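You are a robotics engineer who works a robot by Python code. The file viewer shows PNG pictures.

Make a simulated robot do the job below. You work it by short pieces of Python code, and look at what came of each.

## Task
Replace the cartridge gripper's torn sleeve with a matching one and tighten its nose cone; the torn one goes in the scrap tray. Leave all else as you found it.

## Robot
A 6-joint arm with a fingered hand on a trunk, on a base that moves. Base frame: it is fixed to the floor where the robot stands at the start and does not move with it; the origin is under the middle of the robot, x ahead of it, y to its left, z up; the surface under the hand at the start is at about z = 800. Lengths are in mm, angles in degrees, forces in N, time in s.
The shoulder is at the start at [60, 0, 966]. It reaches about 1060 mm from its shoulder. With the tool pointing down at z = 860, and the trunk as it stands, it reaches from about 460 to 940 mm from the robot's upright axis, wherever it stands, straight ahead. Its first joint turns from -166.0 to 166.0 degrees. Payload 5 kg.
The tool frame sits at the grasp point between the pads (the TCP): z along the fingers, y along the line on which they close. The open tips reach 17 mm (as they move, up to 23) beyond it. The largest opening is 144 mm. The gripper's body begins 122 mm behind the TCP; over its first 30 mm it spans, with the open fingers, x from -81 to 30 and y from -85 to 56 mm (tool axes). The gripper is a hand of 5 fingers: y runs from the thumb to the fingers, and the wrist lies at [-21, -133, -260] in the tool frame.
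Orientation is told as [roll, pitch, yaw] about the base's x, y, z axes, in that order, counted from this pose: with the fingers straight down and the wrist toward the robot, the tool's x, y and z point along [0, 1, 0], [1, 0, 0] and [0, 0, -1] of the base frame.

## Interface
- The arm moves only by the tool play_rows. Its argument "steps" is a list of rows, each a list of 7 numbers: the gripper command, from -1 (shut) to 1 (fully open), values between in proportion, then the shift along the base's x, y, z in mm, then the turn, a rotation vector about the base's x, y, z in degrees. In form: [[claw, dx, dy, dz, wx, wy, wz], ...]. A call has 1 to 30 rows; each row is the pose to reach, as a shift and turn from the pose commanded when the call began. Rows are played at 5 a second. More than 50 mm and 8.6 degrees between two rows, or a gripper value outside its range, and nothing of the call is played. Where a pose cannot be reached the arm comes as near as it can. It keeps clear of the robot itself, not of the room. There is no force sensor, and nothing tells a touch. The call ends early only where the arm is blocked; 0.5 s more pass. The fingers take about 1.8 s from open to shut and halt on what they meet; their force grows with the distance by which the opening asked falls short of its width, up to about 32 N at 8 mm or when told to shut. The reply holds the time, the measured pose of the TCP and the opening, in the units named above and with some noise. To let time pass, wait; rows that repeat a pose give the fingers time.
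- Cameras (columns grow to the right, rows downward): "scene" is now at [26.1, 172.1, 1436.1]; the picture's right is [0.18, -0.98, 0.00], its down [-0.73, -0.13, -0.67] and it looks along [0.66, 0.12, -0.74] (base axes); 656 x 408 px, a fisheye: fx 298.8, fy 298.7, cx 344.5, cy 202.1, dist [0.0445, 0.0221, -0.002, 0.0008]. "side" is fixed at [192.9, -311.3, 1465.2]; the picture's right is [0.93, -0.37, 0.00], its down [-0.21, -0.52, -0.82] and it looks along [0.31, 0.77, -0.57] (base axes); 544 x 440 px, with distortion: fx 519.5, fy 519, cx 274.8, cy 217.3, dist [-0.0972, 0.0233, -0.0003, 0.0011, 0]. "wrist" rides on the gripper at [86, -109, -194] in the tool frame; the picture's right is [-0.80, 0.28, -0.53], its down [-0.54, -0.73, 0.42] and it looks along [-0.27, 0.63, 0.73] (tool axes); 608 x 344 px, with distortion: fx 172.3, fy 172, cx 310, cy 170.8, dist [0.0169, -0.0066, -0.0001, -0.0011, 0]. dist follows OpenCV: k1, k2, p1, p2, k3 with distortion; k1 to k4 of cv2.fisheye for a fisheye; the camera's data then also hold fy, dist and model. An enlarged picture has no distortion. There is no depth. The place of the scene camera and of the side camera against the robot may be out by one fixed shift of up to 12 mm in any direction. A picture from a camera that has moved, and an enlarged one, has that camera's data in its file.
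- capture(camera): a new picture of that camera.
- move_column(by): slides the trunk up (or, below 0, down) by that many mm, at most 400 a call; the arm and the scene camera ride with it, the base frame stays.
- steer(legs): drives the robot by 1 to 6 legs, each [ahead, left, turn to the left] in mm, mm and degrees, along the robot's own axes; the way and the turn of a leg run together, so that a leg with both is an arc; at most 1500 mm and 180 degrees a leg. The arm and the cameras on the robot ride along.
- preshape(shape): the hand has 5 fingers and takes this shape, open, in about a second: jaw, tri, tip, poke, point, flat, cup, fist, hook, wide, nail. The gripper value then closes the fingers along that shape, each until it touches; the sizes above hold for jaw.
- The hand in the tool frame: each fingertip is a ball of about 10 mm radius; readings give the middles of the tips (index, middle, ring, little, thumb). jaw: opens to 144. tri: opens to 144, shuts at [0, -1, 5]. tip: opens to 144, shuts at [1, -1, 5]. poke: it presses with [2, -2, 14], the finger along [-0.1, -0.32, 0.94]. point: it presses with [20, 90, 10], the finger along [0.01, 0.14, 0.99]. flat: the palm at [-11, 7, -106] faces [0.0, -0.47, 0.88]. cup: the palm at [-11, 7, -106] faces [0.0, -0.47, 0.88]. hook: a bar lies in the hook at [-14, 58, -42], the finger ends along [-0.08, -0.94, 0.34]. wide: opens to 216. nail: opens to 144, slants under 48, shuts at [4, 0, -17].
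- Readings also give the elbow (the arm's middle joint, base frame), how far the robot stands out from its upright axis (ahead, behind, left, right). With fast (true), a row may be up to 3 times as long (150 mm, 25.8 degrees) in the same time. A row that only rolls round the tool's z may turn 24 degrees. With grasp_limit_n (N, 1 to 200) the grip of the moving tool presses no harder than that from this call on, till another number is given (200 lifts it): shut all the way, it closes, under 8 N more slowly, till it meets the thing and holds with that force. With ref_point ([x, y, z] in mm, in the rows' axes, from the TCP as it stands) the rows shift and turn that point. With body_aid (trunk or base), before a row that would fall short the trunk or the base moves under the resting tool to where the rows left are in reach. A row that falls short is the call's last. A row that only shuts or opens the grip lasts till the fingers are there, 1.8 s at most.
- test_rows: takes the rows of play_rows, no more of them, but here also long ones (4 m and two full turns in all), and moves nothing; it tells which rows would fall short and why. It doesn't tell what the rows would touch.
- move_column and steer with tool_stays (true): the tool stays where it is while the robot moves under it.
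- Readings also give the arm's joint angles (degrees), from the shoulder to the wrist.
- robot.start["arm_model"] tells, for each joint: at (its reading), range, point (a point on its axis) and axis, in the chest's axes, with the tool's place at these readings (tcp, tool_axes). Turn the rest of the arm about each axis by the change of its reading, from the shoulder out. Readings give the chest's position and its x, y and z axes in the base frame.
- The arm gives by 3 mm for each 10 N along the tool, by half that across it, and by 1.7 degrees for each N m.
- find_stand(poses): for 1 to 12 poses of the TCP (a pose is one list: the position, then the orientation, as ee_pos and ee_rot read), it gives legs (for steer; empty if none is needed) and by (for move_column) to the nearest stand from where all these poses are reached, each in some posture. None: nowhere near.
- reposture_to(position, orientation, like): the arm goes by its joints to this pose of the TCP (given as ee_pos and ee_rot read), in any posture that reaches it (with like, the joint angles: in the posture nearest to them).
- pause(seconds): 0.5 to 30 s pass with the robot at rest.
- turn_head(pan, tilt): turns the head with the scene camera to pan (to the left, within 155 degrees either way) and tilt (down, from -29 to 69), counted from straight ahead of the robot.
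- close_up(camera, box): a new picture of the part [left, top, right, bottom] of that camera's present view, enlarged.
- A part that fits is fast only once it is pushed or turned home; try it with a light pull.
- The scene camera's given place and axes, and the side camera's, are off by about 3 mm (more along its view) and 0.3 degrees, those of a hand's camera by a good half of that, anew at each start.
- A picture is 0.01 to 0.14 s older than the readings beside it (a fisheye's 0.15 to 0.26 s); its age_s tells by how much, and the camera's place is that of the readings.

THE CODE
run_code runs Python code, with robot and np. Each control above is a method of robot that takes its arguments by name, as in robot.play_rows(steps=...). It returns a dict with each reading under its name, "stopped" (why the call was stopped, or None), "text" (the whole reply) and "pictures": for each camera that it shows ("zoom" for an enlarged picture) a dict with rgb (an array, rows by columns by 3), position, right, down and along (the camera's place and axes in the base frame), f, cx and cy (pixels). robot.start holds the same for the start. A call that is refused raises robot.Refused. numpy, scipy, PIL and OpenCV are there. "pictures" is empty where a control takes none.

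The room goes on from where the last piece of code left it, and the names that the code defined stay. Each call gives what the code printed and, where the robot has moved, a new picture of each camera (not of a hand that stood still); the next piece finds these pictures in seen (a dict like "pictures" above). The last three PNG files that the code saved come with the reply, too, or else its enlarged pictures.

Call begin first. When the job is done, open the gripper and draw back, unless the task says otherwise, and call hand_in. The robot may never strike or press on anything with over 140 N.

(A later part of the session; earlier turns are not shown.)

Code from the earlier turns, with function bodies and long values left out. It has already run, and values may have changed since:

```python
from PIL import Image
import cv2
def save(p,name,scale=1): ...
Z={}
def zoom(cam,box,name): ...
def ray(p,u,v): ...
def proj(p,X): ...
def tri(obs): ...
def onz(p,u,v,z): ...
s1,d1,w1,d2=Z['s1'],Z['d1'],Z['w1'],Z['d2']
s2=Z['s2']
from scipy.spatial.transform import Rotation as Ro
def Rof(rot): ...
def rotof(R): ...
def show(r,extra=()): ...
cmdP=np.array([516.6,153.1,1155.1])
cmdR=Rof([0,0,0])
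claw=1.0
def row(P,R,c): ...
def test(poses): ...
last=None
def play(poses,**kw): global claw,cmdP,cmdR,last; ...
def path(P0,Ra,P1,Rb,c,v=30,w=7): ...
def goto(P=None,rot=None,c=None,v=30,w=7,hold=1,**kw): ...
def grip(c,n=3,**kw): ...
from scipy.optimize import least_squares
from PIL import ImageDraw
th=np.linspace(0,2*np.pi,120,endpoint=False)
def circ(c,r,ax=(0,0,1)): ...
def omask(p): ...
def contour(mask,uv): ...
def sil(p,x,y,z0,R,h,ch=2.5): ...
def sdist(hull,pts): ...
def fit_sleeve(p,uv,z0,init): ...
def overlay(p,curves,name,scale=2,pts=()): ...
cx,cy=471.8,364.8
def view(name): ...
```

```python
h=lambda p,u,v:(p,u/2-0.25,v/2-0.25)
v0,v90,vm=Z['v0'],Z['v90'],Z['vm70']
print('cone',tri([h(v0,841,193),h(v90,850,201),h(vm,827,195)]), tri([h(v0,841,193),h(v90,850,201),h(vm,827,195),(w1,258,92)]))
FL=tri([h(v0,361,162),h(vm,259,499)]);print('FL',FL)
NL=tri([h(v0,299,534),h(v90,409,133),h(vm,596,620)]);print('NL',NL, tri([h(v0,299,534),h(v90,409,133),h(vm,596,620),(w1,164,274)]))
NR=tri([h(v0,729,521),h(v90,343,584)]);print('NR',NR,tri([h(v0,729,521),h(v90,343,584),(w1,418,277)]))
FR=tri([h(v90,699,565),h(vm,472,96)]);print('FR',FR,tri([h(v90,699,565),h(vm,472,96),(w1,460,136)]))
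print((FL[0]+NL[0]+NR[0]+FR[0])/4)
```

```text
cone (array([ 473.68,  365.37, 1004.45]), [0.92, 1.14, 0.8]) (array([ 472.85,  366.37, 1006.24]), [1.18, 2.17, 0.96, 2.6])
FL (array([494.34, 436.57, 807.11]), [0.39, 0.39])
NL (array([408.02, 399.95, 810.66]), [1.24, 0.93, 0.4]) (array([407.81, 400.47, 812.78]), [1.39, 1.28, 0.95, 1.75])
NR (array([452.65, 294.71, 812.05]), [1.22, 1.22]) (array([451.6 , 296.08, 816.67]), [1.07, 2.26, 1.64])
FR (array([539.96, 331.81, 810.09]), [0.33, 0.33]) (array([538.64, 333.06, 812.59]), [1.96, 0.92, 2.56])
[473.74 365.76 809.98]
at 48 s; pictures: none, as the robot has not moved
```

```python
OBS=[] # (cam, viewname, p, landmark, u, v)
def add(cam,vn,p,d,s=1):
    for k,(u,v) in d.items(): OBS.append((cam,vn,p,k,u/s-(0.25 if s==2 else 0),v/s-(0.25 if s==2 else 0)))
add('scene','s',s1,dict(cone=(276,103),NL=(207,562),NR=(486,510),FR=(445,341),FL=(186,385)))
add('scene','s',s2,dict(A=(126,182),B=(385,293),C=(430,455)))
add('side','d',d1,dict(cone=(268,55)))
add('side','d',d2,dict(NL=(151,297),NR=(281,388),FR=(384,311)))
add('wrist','w1',w1,dict(cone=(258,92),NL=(164,274),NR=(418,277),FR=(460,136)))
add('wrist','v0',v0,dict(FL=(361,162),NL=(299,534),NR=(729,521),cone=(841,193)),2)
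add('wrist','v90',v90,dict(NL=(409,133),NR=(343,584),FR=(699,565),cone=(850,201)),2)
add('wrist','vm',vm,dict(FR=(472,96),FL=(259,499),NL=(596,620),cone=(827,195)),2)
add('wrist','wC',Z['wC'],dict(C=(310,160)))
add('wrist','wC',Z['wAB'],dict(A=(244,74),B=(383,277)))
def cam_adj(p,dt,dr,local):
    q=dict(p); A=np.stack([p['right'],p['down'],p['along']],1)
    if local: dt=A@dt; dr=A@dr
    M=Ro.from_rotvec(dr,degrees=True).as_matrix()
    q['position']=np.array(p['position'])+dt
    for k in ('right','down','along'): q[k]=M@np.array(p[k])
    return q
def bundle():
    LM=sorted({o[3] for o in OBS}); VN=sorted({o[1] for o in OBS if o[0]=='wrist'})
    X0=np.array([tri([(o[2],o[4],o[5]) for o in OBS if o[3]==k])[0] for k in LM])
    def unpack(x):
        return x[:3],dict(scene=x[3:9],side=x[9:15],wrist=x[15:21]),x[21:21+6*len(VN)].reshape(-1,6),x[21+6*len(VN):].reshape(-1,3)
    def f(x):
        sh,cm,vw,X=unpack(x); res=[]
        for cam,vn,p,k,u,v in OBS:
            q=cam_adj(p,cm[cam][:3],cm[cam][3:],True)
            if cam=='wrist': w=vw[VN.index(vn)]; q=cam_adj(q,w[:3],w[3:],False)
            else: q['position']=q['position']+sh
            res+=list((proj(q,X[LM.index(k)])[0]-[u,v])/1.0)
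        res+=list(sh/6)
        for c,s in (('scene',1),('side',1),('wrist',0.6)): res+=list(cm[c]/np.array([2.5,2.5,4,.25,.25,.25])/s)
        res+=list((vw/np.array([.7,.7,.5,.06,.06,.06])).ravel())
        return np.array(res)
    s=least_squares(f,np.concatenate([np.zeros(21+6*len(VN)),X0.ravel()]))
    sh,cm,vw,X=unpack(s.x); sd_=np.sqrt(np.diag(np.linalg.inv(s.jac.T@s.jac)))
    print('cost',s.cost,'shift',sh); print(cm)
    for k,x,e in zip(LM,X,unpack(sd_)[3]): print(k,x,e)
    return sh,cm,dict(zip(LM,X))
SH,CM,LMK=bundle()
def fix(p,cam):
    q=cam_adj(p,CM[cam][:3],CM[cam][3:],True)
    if cam!='wrist': q['position']=q['position']+SH
    return q
```

```text
cost 9.423678339189475 shift [-1.26  2.15  6.89]
{'scene': array([-0.69, -0.11, -2.14,  0.25,  0.27, -0.05]), 'side': array([ 0.43, -0.37, -0.86,  0.  ,  0.19,  0.03]), 'wrist': array([ 0.75, -0.77,  4.02, -0.06, -0.11, -0.04])}
A [839.37  17.04 816.  ] [3.17 1.05 3.17]
B [ 756.33 -117.55  825.24] [4.67 1.91 4.94]
C [ 638.07 -125.27  824.41] [1.92 1.33 3.33]
FL [493.95 436.02 815.84] [0.69 0.72 2.55]
FR [538.01 332.89 815.73] [0.68 0.61 2.43]
NL [409.24 399.41 815.76] [0.62 0.64 2.39]
NR [453.45 296.34 815.57] [0.62 0.59 2.35]
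cone [ 473.72  365.89 1007.56] [0.52 0.54 1.99]
at 48 s; pictures: none, as the robot has not moved
```

```python
AX=np.array([473.7,365.9])
d1f=fix(d1,'side'); s1f=fix(s1,'scene')
def hz(p,u,v,r):
    # height of point on the near side of a cylinder radius r about AX
    o,d=ray(p,u,v); a=d[:2]@d[:2]; b=2*(o[:2]-AX)@d[:2]; c=(o[:2]-AX)@(o[:2]-AX)-r*r
    t=(-b-np.sqrt(b*b-4*a*c))/(2*a); return (o+t*d)[2]
for nm,v,r in [('band top',280,26.3),('band bottom',375,26.3),('torn top edge',401,29),('torn bottom edge',489,29),('spacer bottom',531,25),('orange top edge',561,29),('orange bottom edge',646,29),('washer bottom',668,25)]:
    print(nm,round(hz(d1f,533/2,v/2,r),1))
overlay(d1f,[circ([*AX,z],r) for z,r in ((987,26.3),(967,26.3),(964.5,29),(946,29),(934,29),(915.5,29),(1007.5,12))],'o1.png')
overlay(fix(v0,'wrist'),[circ([*AX,z],r) for z,r in ((987,26.3),(967,26.3),(964.5,29),(946,29),(934,29),(915.5,29),(1007.5,12))],'o2.png')
```

```text
band top 990.4
band bottom 970.8
torn top edge 967.3
torn bottom edge 948.6
spacer bottom 936.5
orange top edge 933.0
orange bottom edge 914.1
washer bottom 905.9
at 48 s; pictures: o1.png, o2.png
```

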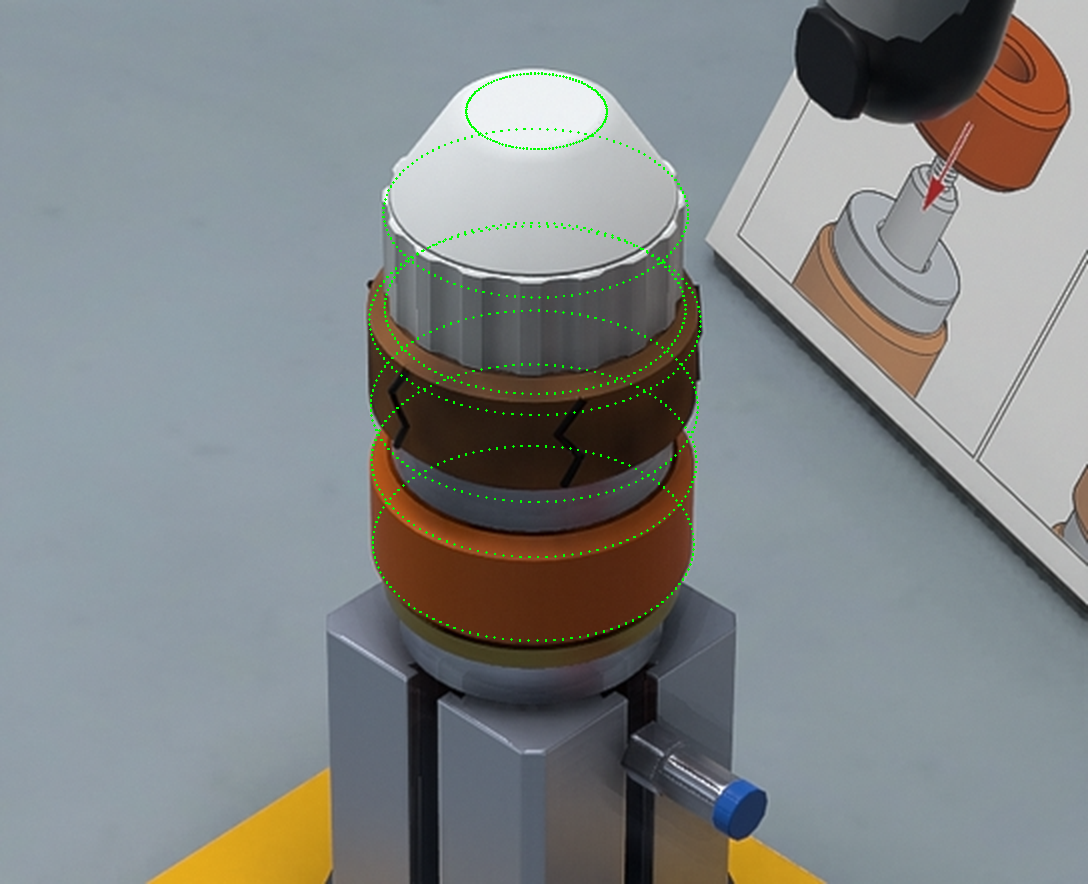

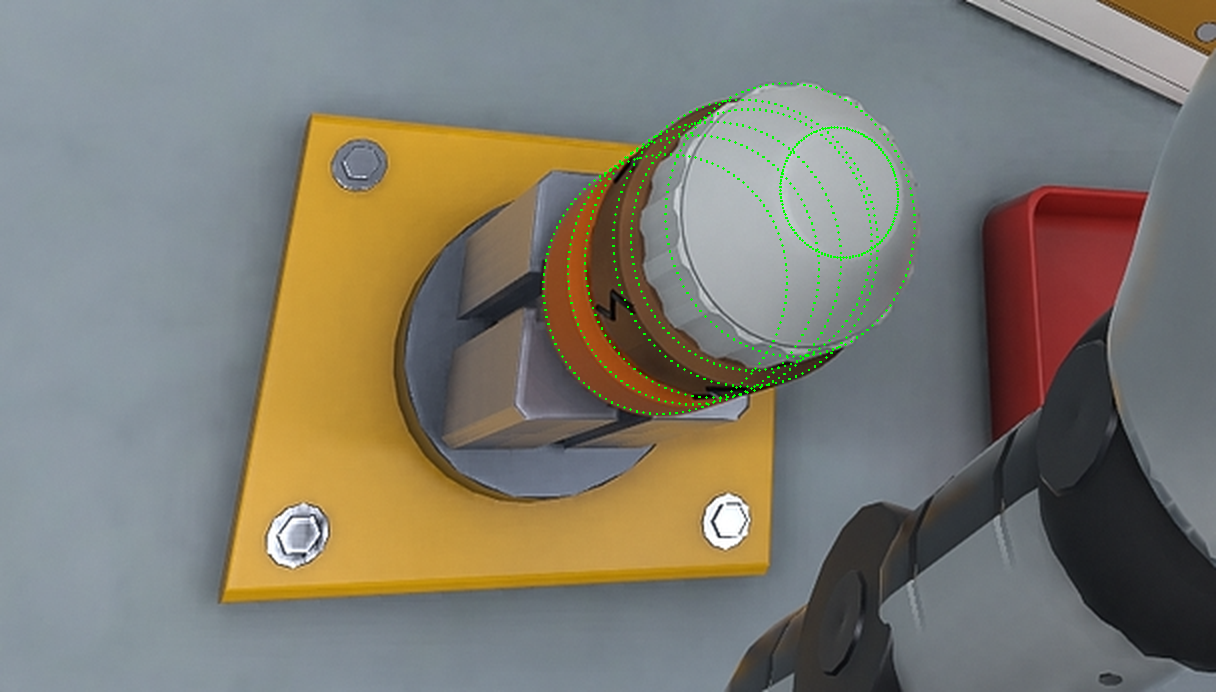

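```python
goto([*AX,1060],rot=[0,0,-22],c=0.25); r=goto([*AX,987],v=15,hold=3); show(r,['fingertips','joint angles'])
def tips(r):
    return np.array(r['ee_pos'])+np.array(r['fingertips'])@Rof(r['ee_rot']).T
p=zoom('side',[225,165,335,265],'d3')
T=tips(r); print(T)
overlay(fix(p,'side'),[circ([*AX,z],rr) for z,rr in ((990,26.3),(970,26.3))],'d3.png',pts=T[[0,1,4]])
zoom('wrist',[240,130,360,290],'w3')
```

```text
t 52.4 pos [473.5, 366.8, 1061.2] rot [-0.1, -0.1, -22.1] open 92.4 stopped None
t 54.1 pos [472.1, 365.0, 986.4] rot [0.0, -0.1, -22.1] open 92.4 stopped None
t 54.1 pos [472.1, 365.0, 986.4] rot [0.0, -0.1, -22.1] open 92.4 stopped None
   fingertips [[11.6, 55.0, 6.5], [-12.0, 54.9, 6.4], [-34.6, -9.5, -79.4], [-50.9, -10.9, -88.6], [0.5, -56.0, 5.1]]
   joint angles [-54.7, 6.1, 0.0, 98.5, -62.7, 83.5, 64.5]
d3 {'position': [192.9, -311.3, 1465.2], 'right': [0.9281, -0.3722, 0.0], 'down': [-0.2105, -0.5249, -0.8247], 'along': [0.307, 0.7654, -0.5655], 'f': 2285.9, 'cx': 249.1, 'cy': 230.8, 'age_s': 0.038} (442, 544, 3)
[[ 527.43  355.05  980.  ]
 [ 518.46  333.22  980.1 ]
 [ 450.15  336.57 1065.78]
 [ 442.71  322.   1074.98]
 [ 420.41  386.53  981.2 ]]
w3 {'position': [405.0, 485.4, 1179.8], 'right': [-0.0374, -0.8445, 0.5343], 'down': [-0.8756, -0.23, -0.4248], 'along': [0.4816, -0.4836, -0.7309], 'f': 373.3, 'cx': 325.3, 'cy': 88.4, 'age_s': 0.033} (346, 608, 3)
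at 54 s; pictures: scene, wrist, side, d3.png, w3.png
```

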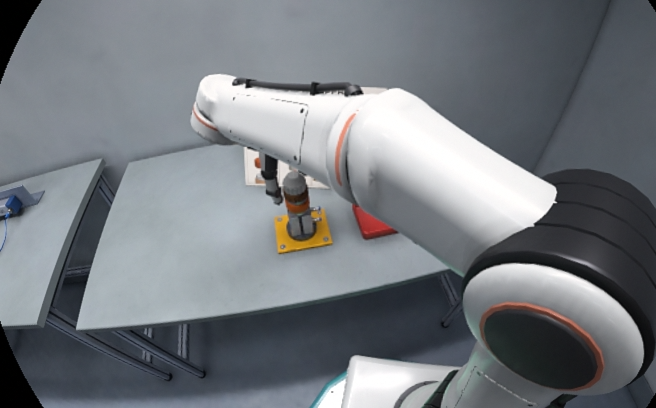

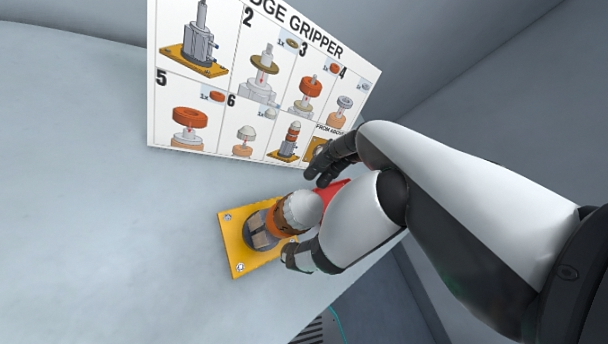

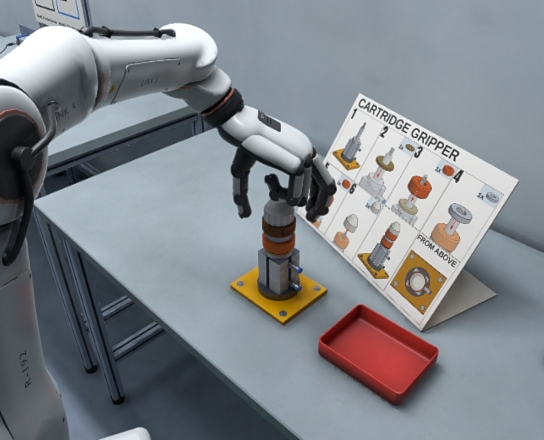

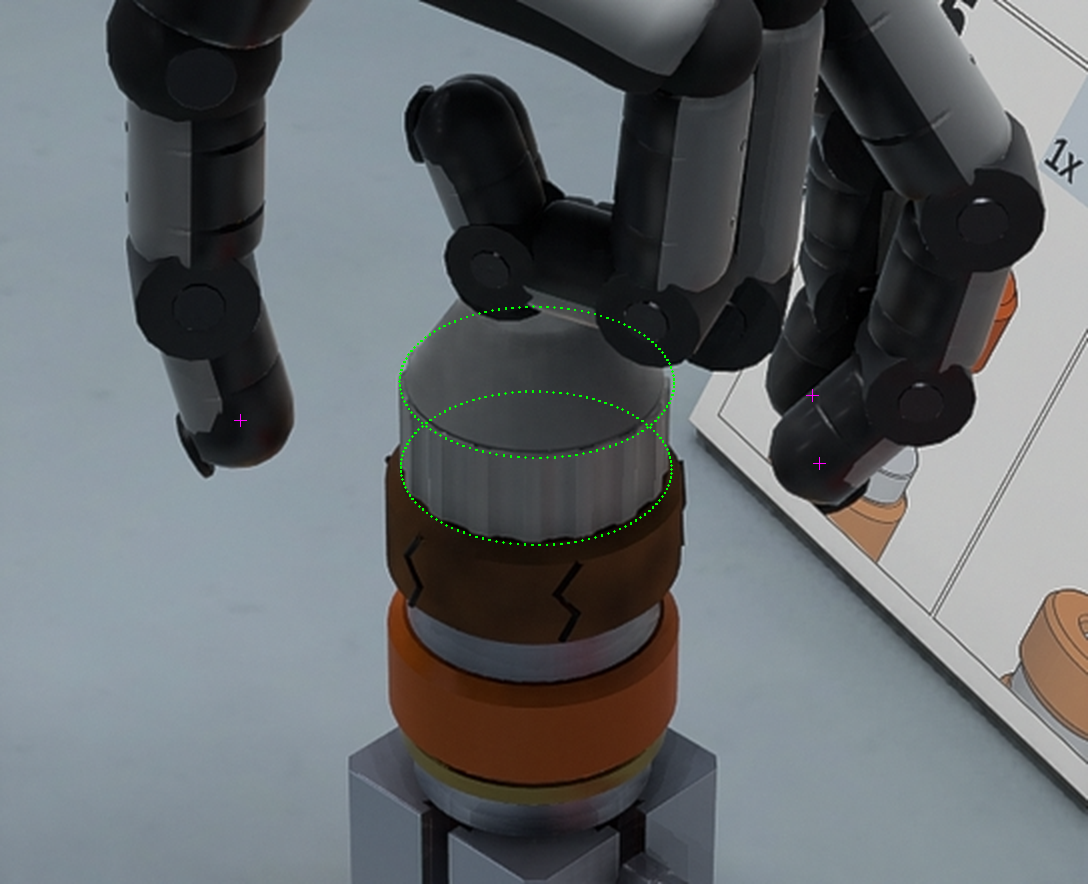

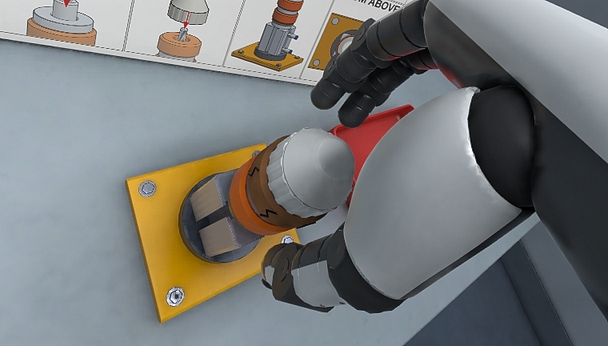

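```python
goto([*AX,987.5],rot=[0,0,-50],hold=2)
r=grip(-1,n=4); print(r['text'])
imgs=[]
def snap(cam,box):
    return robot.close_up(camera=cam,box=box)['pictures']['zoom']
def montage(ps,name,cols=3,crop=None):
    a=[np.asarray(p['rgb'] if isinstance(p,dict) else p).astype(np.uint8) for p in ps]
    if crop: a=[x[crop[1]:crop[3],crop[0]:crop[2]] for x in a]
    while len(a)%cols: a.append(np.zeros_like(a[0]))
    Image.fromarray(np.vstack([np.hstack(a[i:i+cols]) for i in range(0,len(a),cols)])).save(name)
W=[];S=[]
for y in (-50,-44,-38,-32,-26,-20):
    r=goto(rot=[0,0,y],w=3,hold=1)
    W.append(snap('wrist',[265,180,340,240])); S.append(snap('side',[245,185,315,255]))
montage(W,'mw.png',3,crop=(100,0,520,346)); montage(S,'ms.png',3,crop=(60,0,490,442))
```

```text
t 55.6 pos [472.1, 366.4, 988.8] rot [-0.1, -0.2, -50.2] open 92.4 stopped None
t 58.5 pos [472.0, 364.9, 987.4] rot [-0.1, -0.3, -50.0] open 39.3 stopped None
   fingertips [[12.6, 30.0, 5.7], [-13.0, 29.5, 5.8], [-34.4, -9.6, -88.8], [-52.4, -9.0, -97.2], [0.8, -32.8, 4.1]]
time: 58.5
ee_pos: [472.0, 364.9, 987.4]
ee_rot: [-0.1, -0.3, -50.0]
opening: 39.3
shape: tri
fingertips: [[12.6, 30.0, 5.7], [-13.0, 29.5, 5.8], [-34.4, -9.6, -88.8], [-52.4, -9.0, -97.2], [0.8, -32.8, 4.1]]
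joint angles: [-55.7, 16.8, 0.0, 84.9, -70.9, 109.4, 74.2]
elbow: [138.9, 114.2, 1294.9]
joints allow a turn about the tool's z of: [40.0, -200.0]
trunk travel left (down, up): [-375.0, 215.0]
robot x, y, heading: [-2.2, 3.1, 0.0]
stands out: [538.0, 319.0, 536.0, 319.0]
chest position: [0.3, 1.5, 965.3]
chest axes: [[1.0, 0.0, -0.0007], [0.0, 1.0, -0.0014], [0.0007, 0.0014, 1.0]]
head pan, tilt: [10.2, 47.9]
t 59.1 pos [472.0, 364.9, 987.4] rot [-0.1, -0.3, -50.0] open 39.3 stopped None
t 60.0 pos [471.7, 364.5, 987.3] rot [0.0, 0.0, -44.3] open 39.2 stopped None
t 60.9 pos [471.9, 364.5, 987.4] rot [-0.3, -0.1, -38.4] open 39.4 stopped None
t 62.0 pos [472.2, 364.8, 987.5] rot [0.0, 0.2, -32.3] open 38.8 stopped None
t 62.6 pos [472.3, 364.9, 987.5] rot [-0.3, 0.0, -26.2] open 39.0 stopped None
t 63.6 pos [472.4, 365.1, 987.5] rot [-0.4, -0.2, -20.2] open 39.0 stopped None
at 64 s; pictures: scene, wrist, side, mw.png, ms.png
```

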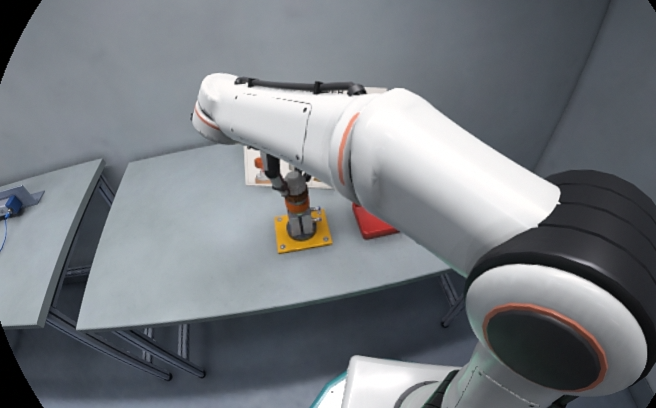

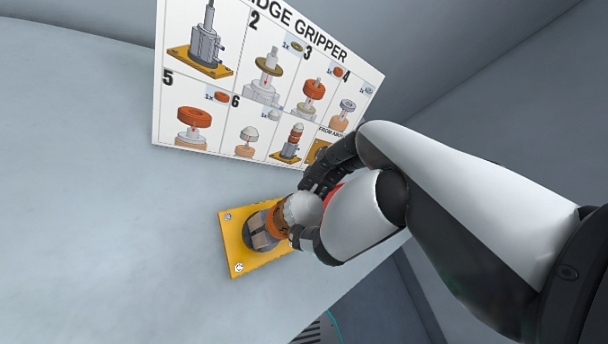

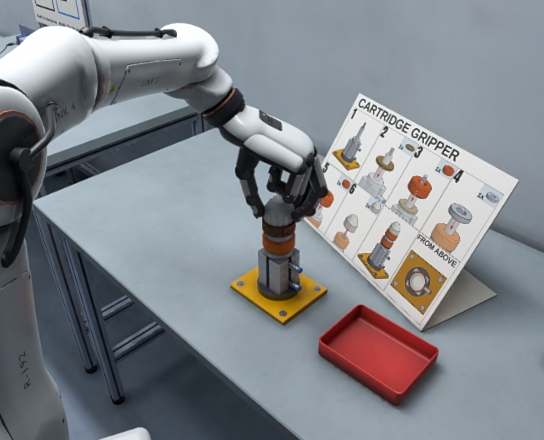

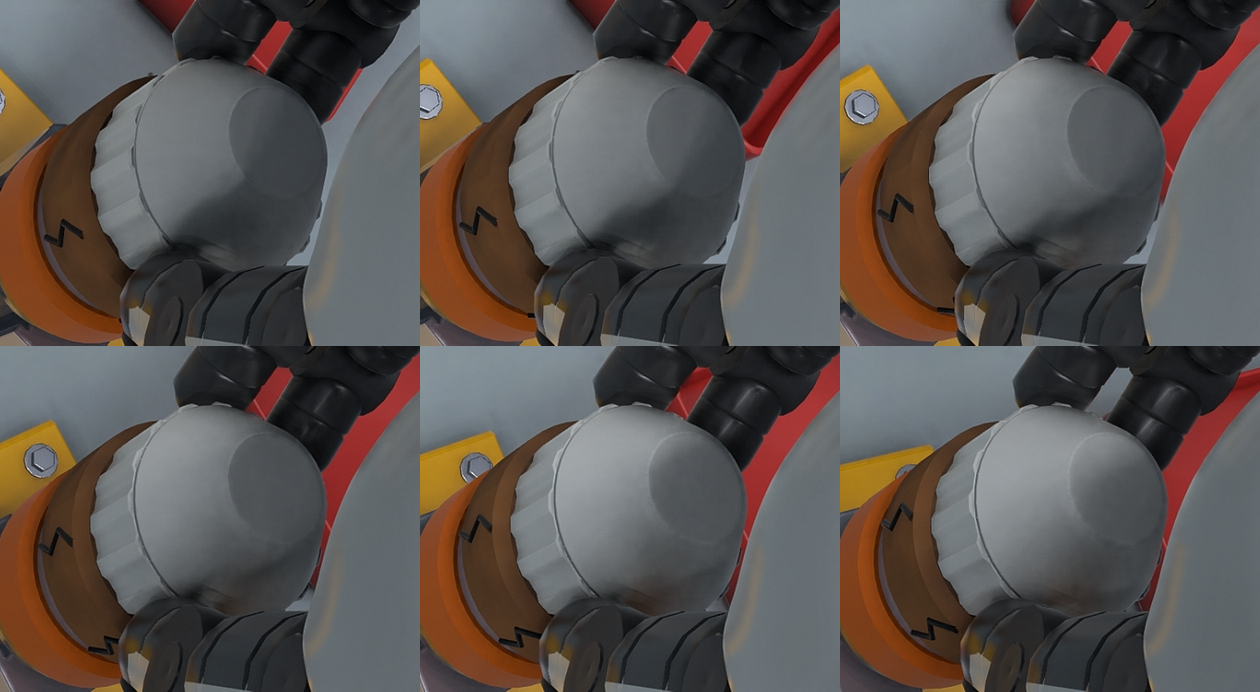

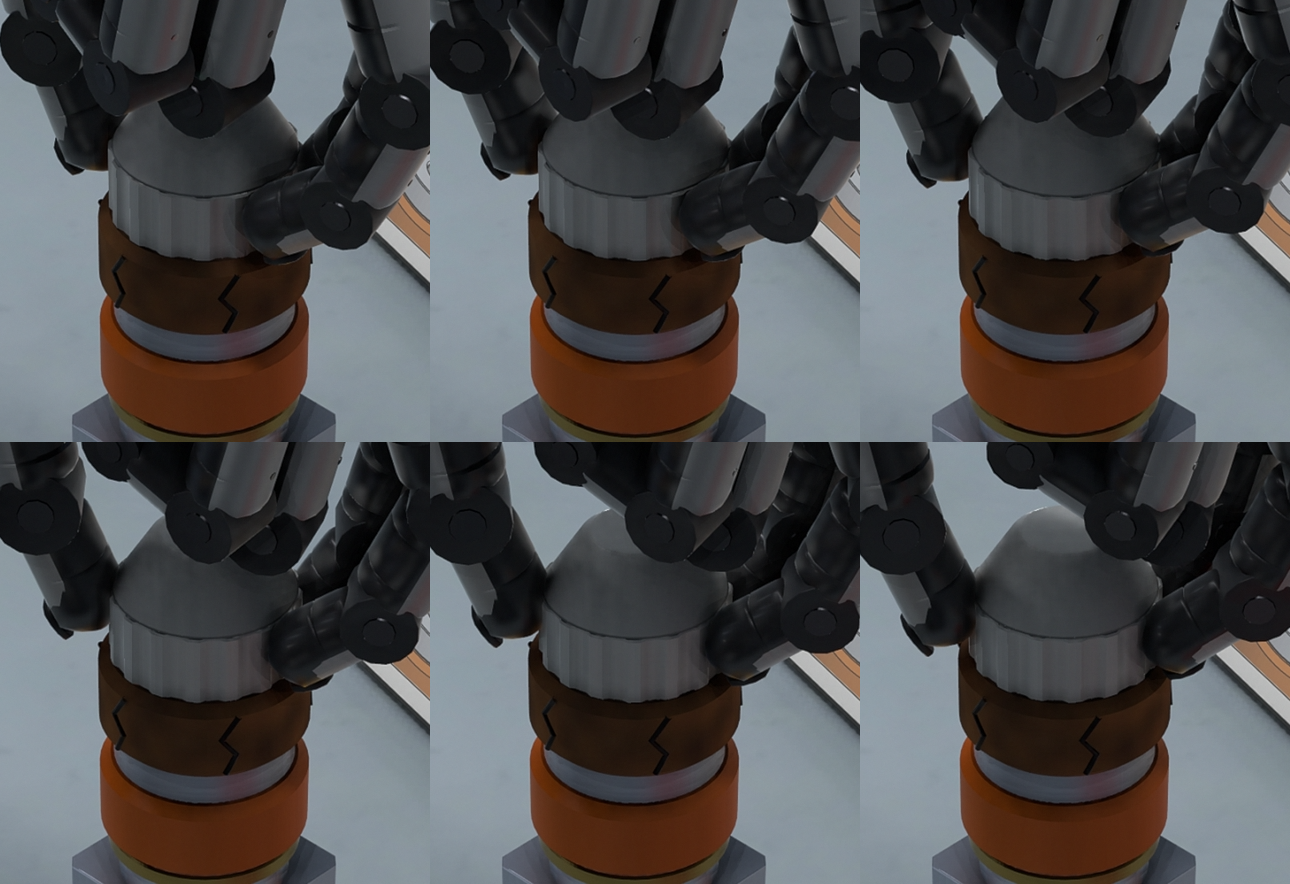

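```python
def turn(y1,dz=0,w=6,hold=2,c=None,xy=None):
    y0=rotof(cmdR)[2]; n=int(np.ceil(abs(y1-y0)/w)); P0=cmdP.copy(); c=claw if c is None else c
    P1=P0+[0,0,dz]
    if xy is not None: P1[:2]=xy
    ps=[(P0+(P1-P0)*k/n,Rof([0,0,y0+(y1-y0)*k/n]),c) for k in range(1,n+1)]
    r=play(ps+[ps[-1]]*hold); show(r); return r
W=[];S=[]
for y in (20,60,100):
    r=turn(y,dz=0.4); print(r['fingertips'],r['joint angles'])
    W.append(snap('wrist',[265,180,340,240])); S.append(snap('side',[245,185,315,255]))
montage(W,'mw.png',3,crop=(100,0,520,346)); montage(S,'ms.png',3,crop=(60,0,490,442))
```

```text
t 65.9 pos [474.8, 366.2, 989.4] rot [-0.2, 0.0, 19.9] open 39.0 stopped None
[[12.6, 30.0, 5.7], [-13.5, 29.0, 6.4], [-36.0, -6.1, -94.2], [-52.5, -6.9, -100.3], [-0.1, -34.1, 4.0]] [-45.5, -4.0, 0.0, 109.6, -35.7, 49.4, 25.1]
t 67.8 pos [474.9, 366.6, 989.8] rot [-0.1, -0.2, 60.0] open 38.0 stopped None
[[12.1, 30.2, 5.7], [-11.8, 29.1, 6.6], [-35.9, -5.3, -92.8], [-52.5, -6.9, -100.3], [-0.1, -34.1, 4.0]] [-33.2, -1.6, 0.0, 107.0, 10.5, 49.9, -52.8]
t 69.7 pos [472.3, 366.8, 988.2] rot [0.1, -0.1, 100.3] open 38.0 stopped None
[[12.1, 30.2, 5.7], [-11.8, 29.1, 6.6], [-35.9, -5.3, -92.8], [-52.5, -6.9, -100.3], [-0.1, -34.1, 4.0]] [-27.4, 11.0, 0.0, 92.2, 14.7, 81.8, -107.9]
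at 70 s; pictures: scene, wrist, side, mw.png, ms.png
```

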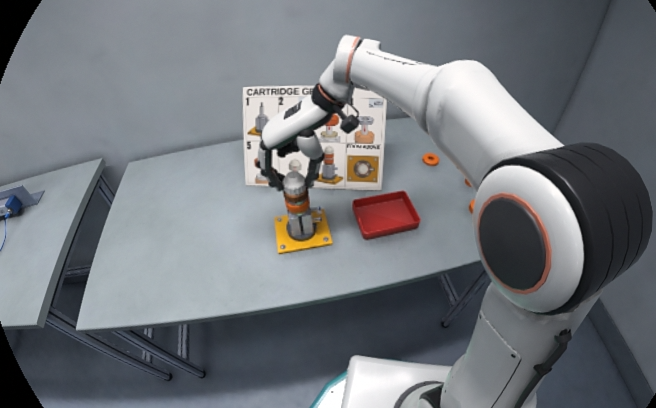

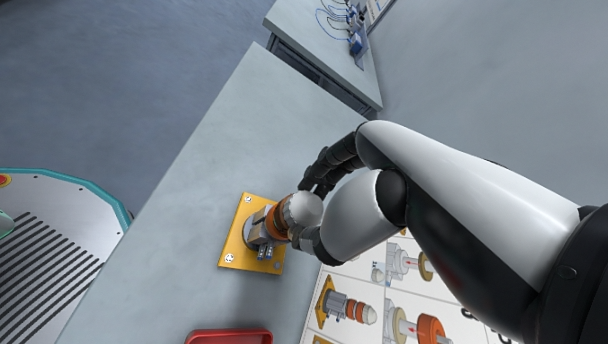

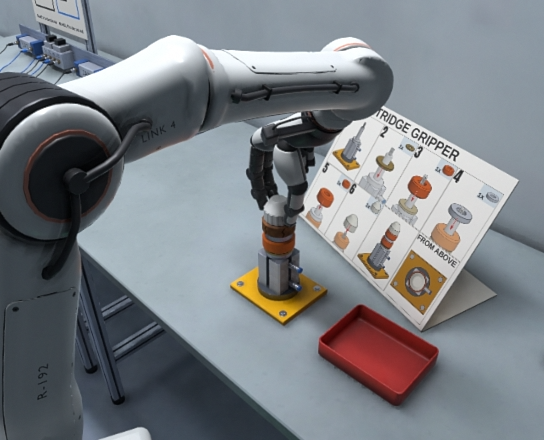

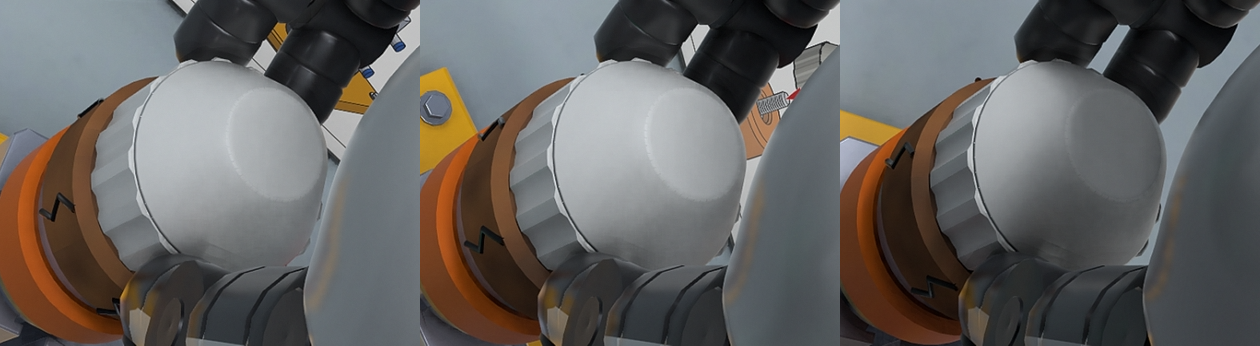

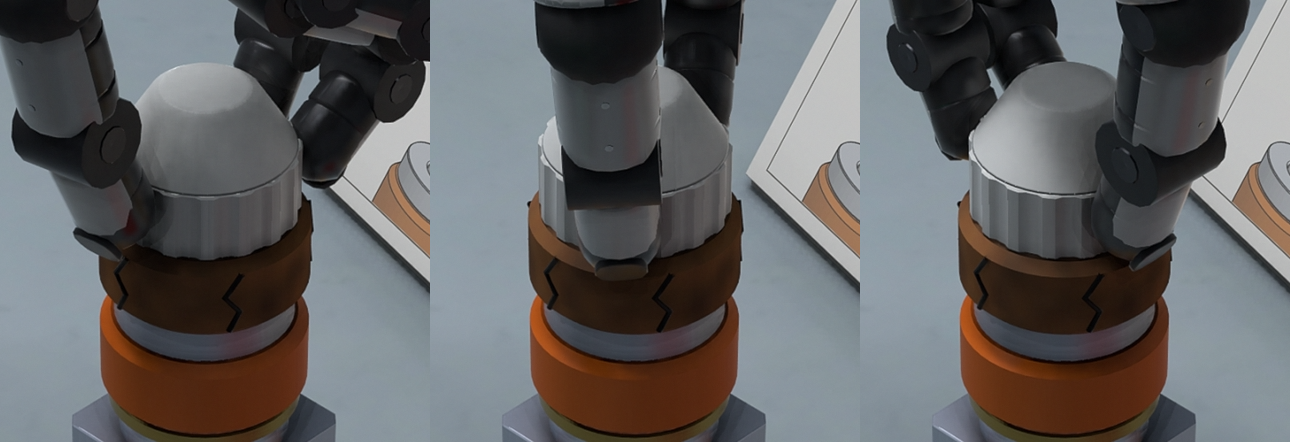

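```python
BOX=[245,185,315,255]
def conetop(p):
    # row of the cone's top outline in the side close-up: strongest vertical edge near the axis
    g=np.asarray(p['rgb']).astype(float); u0=int(round(proj(fix(p,'side'),[*AX,1008])[0][0]))
    col=g[:,u0-12:u0+12].mean(1); return col
def pull(dz=3):
    a=snap('side',BOX); P=cmdP.copy(); z0=last['ee_pos'][2]
    r=goto(P+[0,0,dz],v=1,hold=2); b=snap('side',BOX); print('pull: tcp rose',r['ee_pos'][2]-z0, r['fingertips'])
    return a,b,P
a,b,P=pull(3)
montage([a,b],'ms.png',2,crop=(60,0,490,442))
```

```text
t 70.8 pos [472.5, 366.7, 988.5] rot [0.2, 0.0, 100.4] open 37.9 stopped None
pull: tcp rose 0.2999999999999545 [[12.1, 30.2, 5.7], [-11.8, 29.1, 6.6], [-35.9, -5.3, -92.8], [-52.5, -6.9, -100.3], [0.3, -33.2, 4.5]]
at 71 s; pictures: scene, wrist, side, ms.png
```

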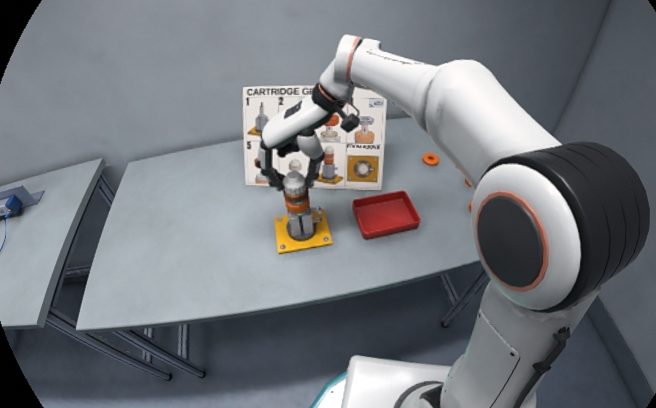

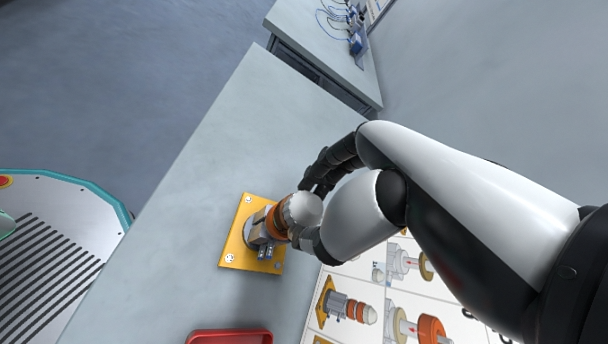

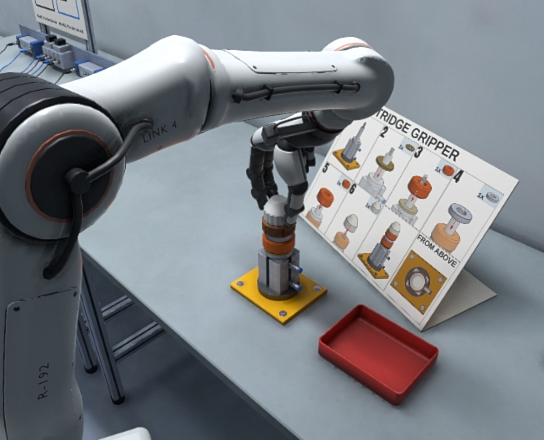

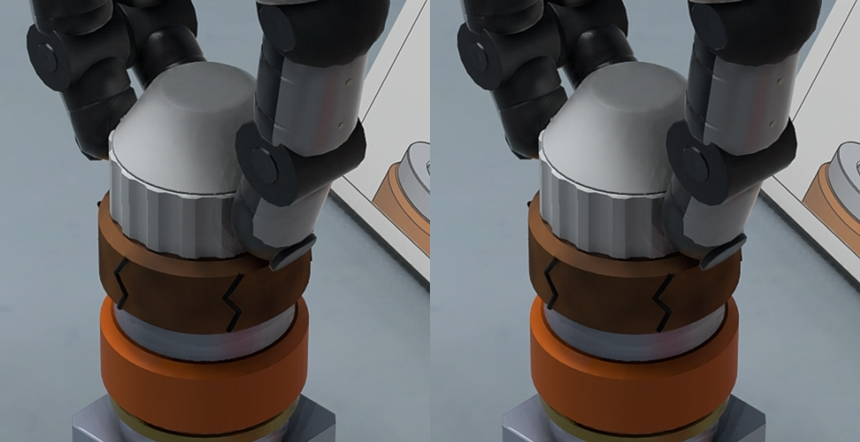

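```python
total=150; ZG=988.4
REF=[a]
def unscrew_stroke():
    global total,ZG
    goto([*AX,ZG],v=2,hold=1)
    grip(0.1,n=3)
    turn(-50,w=8,hold=2)
    grip(-1,n=4)
    turn(100,dz=0.9,w=6); total+=150; ZG+=0.9
    z0=last['ee_pos'][2]
    a,b,P=pull(3); REF.append(a)
    return a,b,last['ee_pos'][2]-z0
a,b,d=unscrew_stroke()
montage([REF[0],a,b],'ms.png',3,crop=(60,0,490,442))
```

```text
t 71.9 pos [472.4, 367.1, 988.2] rot [0.2, 0.0, 100.1] open 38.7 stopped None
t 73.9 pos [472.6, 366.5, 988.4] rot [0.1, 0.1, 100.1] open 79.3 stopped None
   fingertips [[11.7, 50.5, 4.9], [-12.2, 49.8, 6.4], [-35.0, -10.2, -78.6], [-51.7, -11.0, -88.0], [0.4, -51.2, 4.6]]
t 78.2 pos [472.0, 366.4, 988.5] rot [0.3, -0.1, -50.0] open 79.4 stopped None
t 80.7 pos [472.8, 366.0, 989.5] rot [0.1, -0.3, -49.9] open 37.1 stopped None
   fingertips [[13.4, 28.3, 6.2], [-12.5, 30.0, 5.6], [-34.9, -9.2, -90.3], [-50.5, -9.3, -99.4], [0.7, -33.1, 3.7]]
t 86.2 pos [472.3, 367.3, 990.3] rot [0.1, -0.3, 99.9] open 36.9 stopped None
t 87.3 pos [472.3, 367.4, 990.6] rot [0.3, -0.1, 99.9] open 37.1 stopped None
pull: tcp rose 0.3000000000000682 [[13.4, 28.3, 6.2], [-12.5, 30.0, 5.6], [-36.2, -6.6, -93.3], [-52.2, -8.7, -100.2], [-0.9, -32.7, 3.8]]
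at 87 s; pictures: scene, wrist, side, ms.png
```

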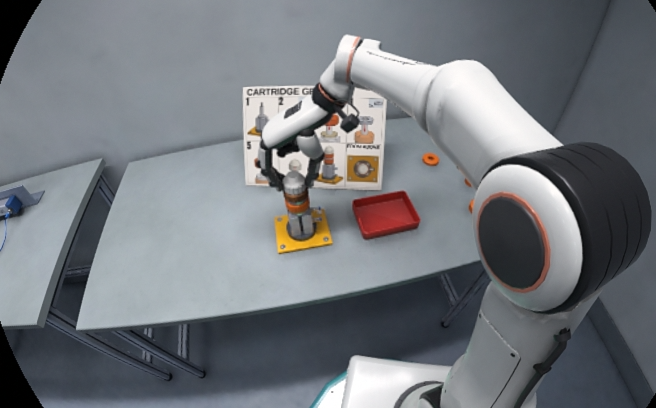

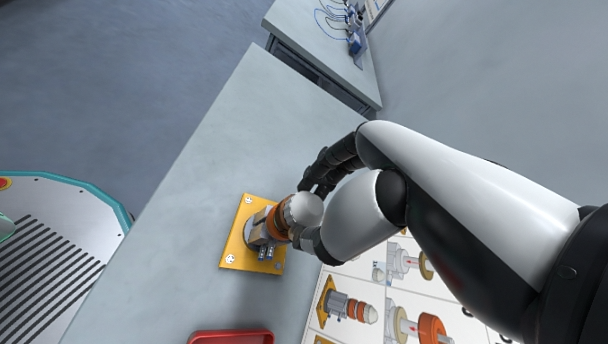

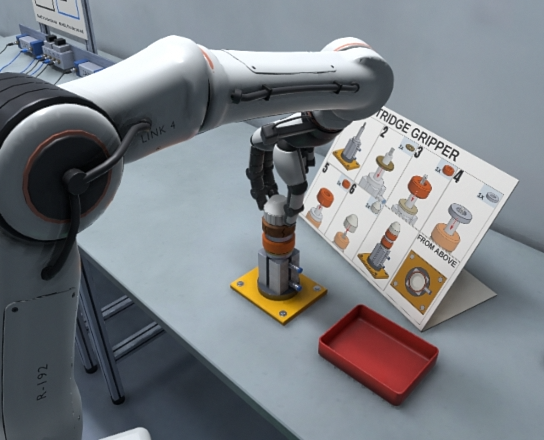

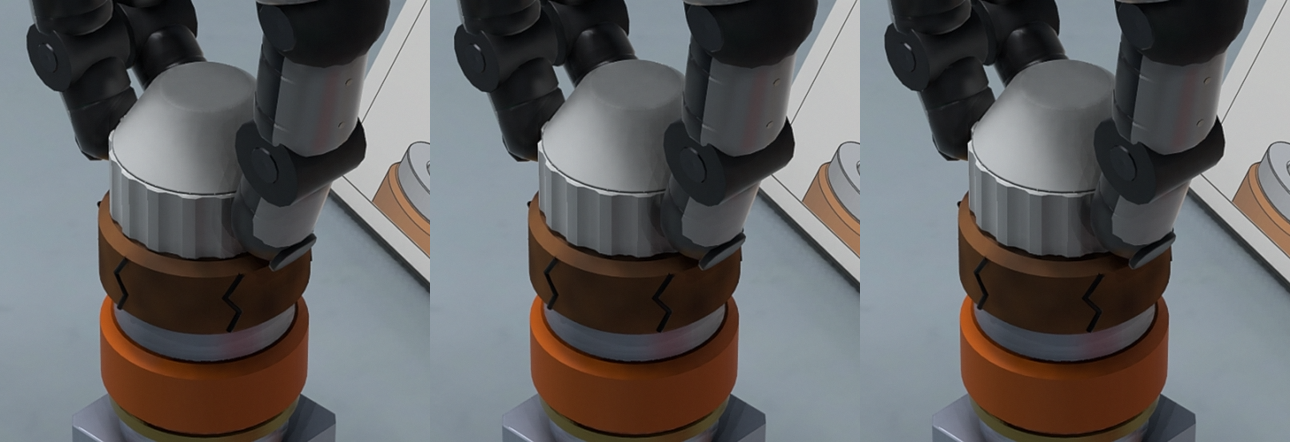

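```python
def ringrow(p,u0=250,u1=275,v0=170,v1=215):
    # dark line at the top of the knurled band, front side
    g=np.asarray(p['rgb']).astype(float).mean(2)[v0:v1,u0:u1].mean(1)
    d=g[:-2]+g[2:]-2*g[1:-1]; i=int(np.argmax(d)); 
    return v0+1+i+0.5*(d[i-1]-d[i+1])/(d[i-1]-2*d[i]+d[i+1])
print('orig',ringrow(S[0]),[round(ringrow(x),2) for x in REF])
for k in range(3):
    ZG-=0.25
    a,b,d=unscrew_stroke(); print('total',total,'ring',ringrow(a),ringrow(b))
    if d>1.5 or ringrow(a)-ringrow(b)>2: break
montage([REF[0],a,b],'ms.png',3,crop=(60,0,490,442))
```

```text
orig 194.88125 [np.float64(193.87), np.float64(191.9)]
t 88.0 pos [472.8, 367.7, 990.4] rot [0.2, -0.2, 99.9] open 36.7 stopped None
t 90.0 pos [472.8, 366.3, 990.7] rot [0.3, -0.2, 99.7] open 79.0 stopped None
   fingertips [[11.6, 50.4, 4.8], [-12.2, 50.3, 5.9], [-35.8, -10.1, -79.4], [-51.0, -12.7, -88.2], [0.3, -51.8, 4.3]]
t 94.6 pos [473.8, 366.9, 989.2] rot [0.0, 0.1, -50.0] open 79.0 stopped None
t 97.5 pos [472.9, 366.4, 989.9] rot [0.0, 0.1, -50.1] open 39.0 stopped None
   fingertips [[12.4, 30.5, 5.5], [-12.0, 30.5, 6.3], [-35.2, -7.6, -92.1], [-51.9, -7.6, -100.0], [-0.1, -33.3, 3.6]]
t 103.2 pos [471.7, 366.3, 989.7] rot [-0.2, -0.1, 100.1] open 38.2 stopped None
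t 104.2 pos [471.6, 366.3, 990.1] rot [-0.1, 0.0, 100.1] open 37.8 stopped None
pull: tcp rose 0.39999999999997726 [[12.1, 29.8, 5.7], [-14.0, 28.6, 5.2], [-35.5, -5.9, -93.6], [-52.2, -7.5, -100.9], [-0.6, -32.9, 3.9]]
total 450 ring 189.97649905668115 189.97862264317962
t 104.9 pos [471.6, 366.3, 989.8] rot [-0.1, 0.0, 100.0] open 38.0 stopped None
t 106.9 pos [473.4, 367.1, 989.8] rot [-0.1, 0.1, 100.0] open 78.7 stopped None
   fingertips [[11.5, 50.3, 5.4], [-13.6, 49.6, 6.2], [-34.8, -9.8, -78.1], [-51.1, -11.1, -88.1], [-1.0, -51.0, 4.0]]
t 111.3 pos [473.6, 366.3, 989.8] rot [0.2, -0.1, -50.1] open 78.7 stopped None
t 114.0 pos [473.3, 366.5, 989.4] rot [0.1, 0.0, -49.9] open 39.5 stopped None
   fingertips [[13.1, 30.1, 5.8], [-13.4, 29.4, 5.1], [-35.9, -8.1, -92.5], [-51.9, -8.1, -100.1], [0.4, -31.5, 3.9]]
t 119.7 pos [473.1, 366.3, 991.3] rot [-0.1, -0.1, 99.9] open 38.2 stopped None
t 120.8 pos [473.4, 366.6, 991.5] rot [-0.1, 0.0, 99.8] open 38.8 stopped None
pull: tcp rose 0.20000000000004547 [[13.1, 30.1, 5.8], [-13.3, 29.2, 5.7], [-36.6, -5.6, -93.4], [-53.3, -7.8, -101.2], [-0.9, -32.1, 3.9]]
total 600 ring 187.87671232876713 187.84841780078483
t 121.9 pos [473.3, 366.5, 991.2] rot [-0.2, -0.1, 99.8] open 38.7 stopped None
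t 123.8 pos [472.7, 366.9, 990.3] rot [-0.1, 0.0, 99.8] open 79.5 stopped None
   fingertips [[12.2, 48.9, 5.3], [-11.9, 50.5, 6.4], [-35.1, -10.0, -79.0], [-51.0, -12.6, -87.9], [0.2, -50.7, 4.4]]
t 128.1 pos [473.3, 366.1, 991.5] rot [0.2, 0.2, -49.9] open 79.8 stopped None
t 130.8 pos [471.3, 366.9, 991.0] rot [0.0, 0.3, -49.9] open 39.1 stopped None
   fingertips [[12.8, 30.7, 5.7], [-13.5, 30.7, 5.0], [-36.8, -8.1, -92.4], [-52.0, -8.3, -101.0], [-0.3, -32.6, 3.8]]
t 136.8 pos [473.9, 367.2, 990.3] rot [-0.2, 0.0, 99.9] open 37.9 stopped None
t 138.0 pos [473.9, 367.0, 990.5] rot [0.0, 0.1, 100.1] open 37.9 stopped None
pull: tcp rose 0.20000000000004547 [[12.8, 28.9, 5.3], [-12.3, 29.1, 6.2], [-36.6, -5.4, -93.3], [-53.3, -7.6, -100.2], [0.7, -33.1, 4.0]]
total 750 ring 185.94427864071085 185.90646247054863
at 138 s; pictures: scene, wrist, side, ms.png
```

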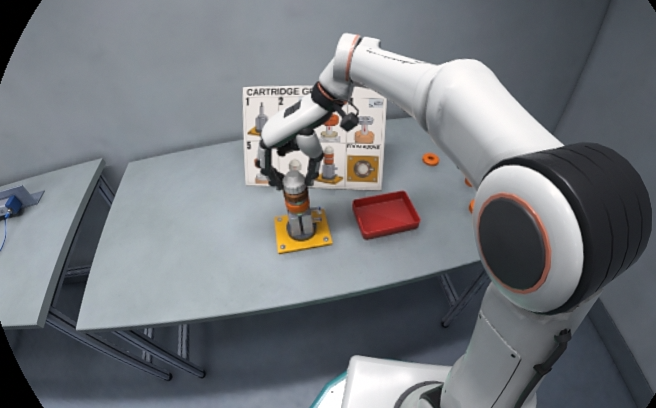

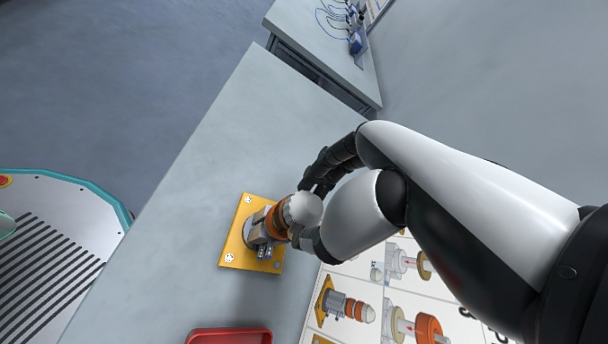

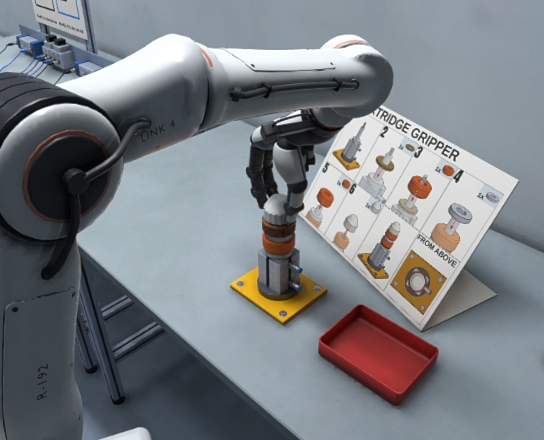

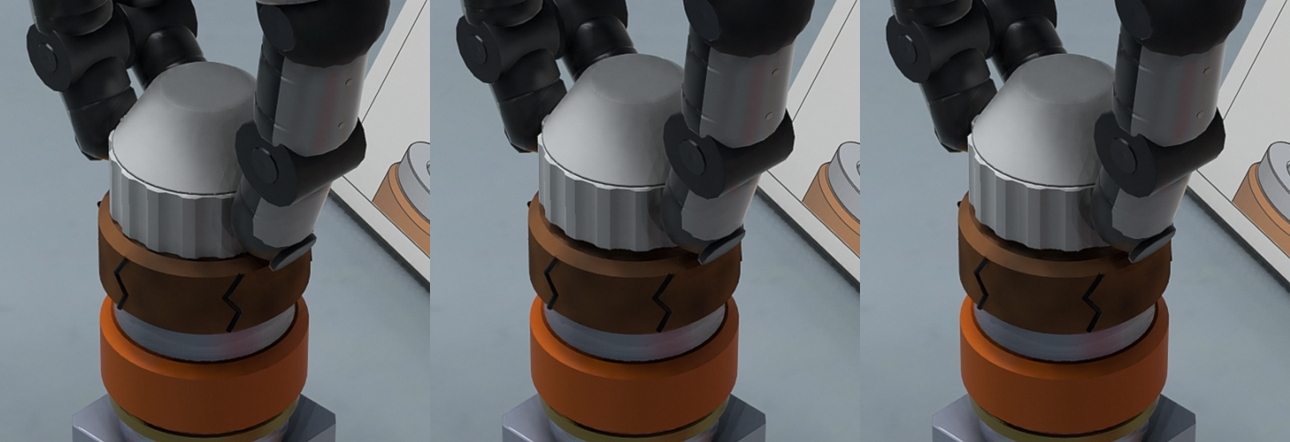

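```python
import io,contextlib
for k in range(4):
    ZG-=0.27
    with contextlib.redirect_stdout(io.StringIO()) as buf:
        a,b,d=unscrew_stroke()
    ra,rb=ringrow(a,v0=155),ringrow(b,v0=155)
    print('total',total,'ring',ra,rb,'tcp rose',d,last['ee_pos'],last['opening'])
    if d>1.5 or ra-rb>2: break
montage([REF[0],a,b],'ms.png',3,crop=(60,0,490,442))
```

```text
total 900 ring 183.95251574327332 183.91236068895643 tcp rose 0.39999999999997726 [473.4, 366.6, 992.6] 38.0
total 1050 ring 181.9688868848235 181.94770092484043 tcp rose 0.3000000000000682 [473.4, 365.5, 993.2] 38.8
total 1200 ring 179.89092648700367 179.87006683640993 tcp rose 0.3000000000000682 [473.3, 365.2, 993.6] 39.1
total 1350 ring 177.9568947256937 177.95148473442075 tcp rose 0.2999999999999545 [474.0, 366.0, 994.5] 38.1
at 205 s; pictures: scene, wrist, side, ms.png
```

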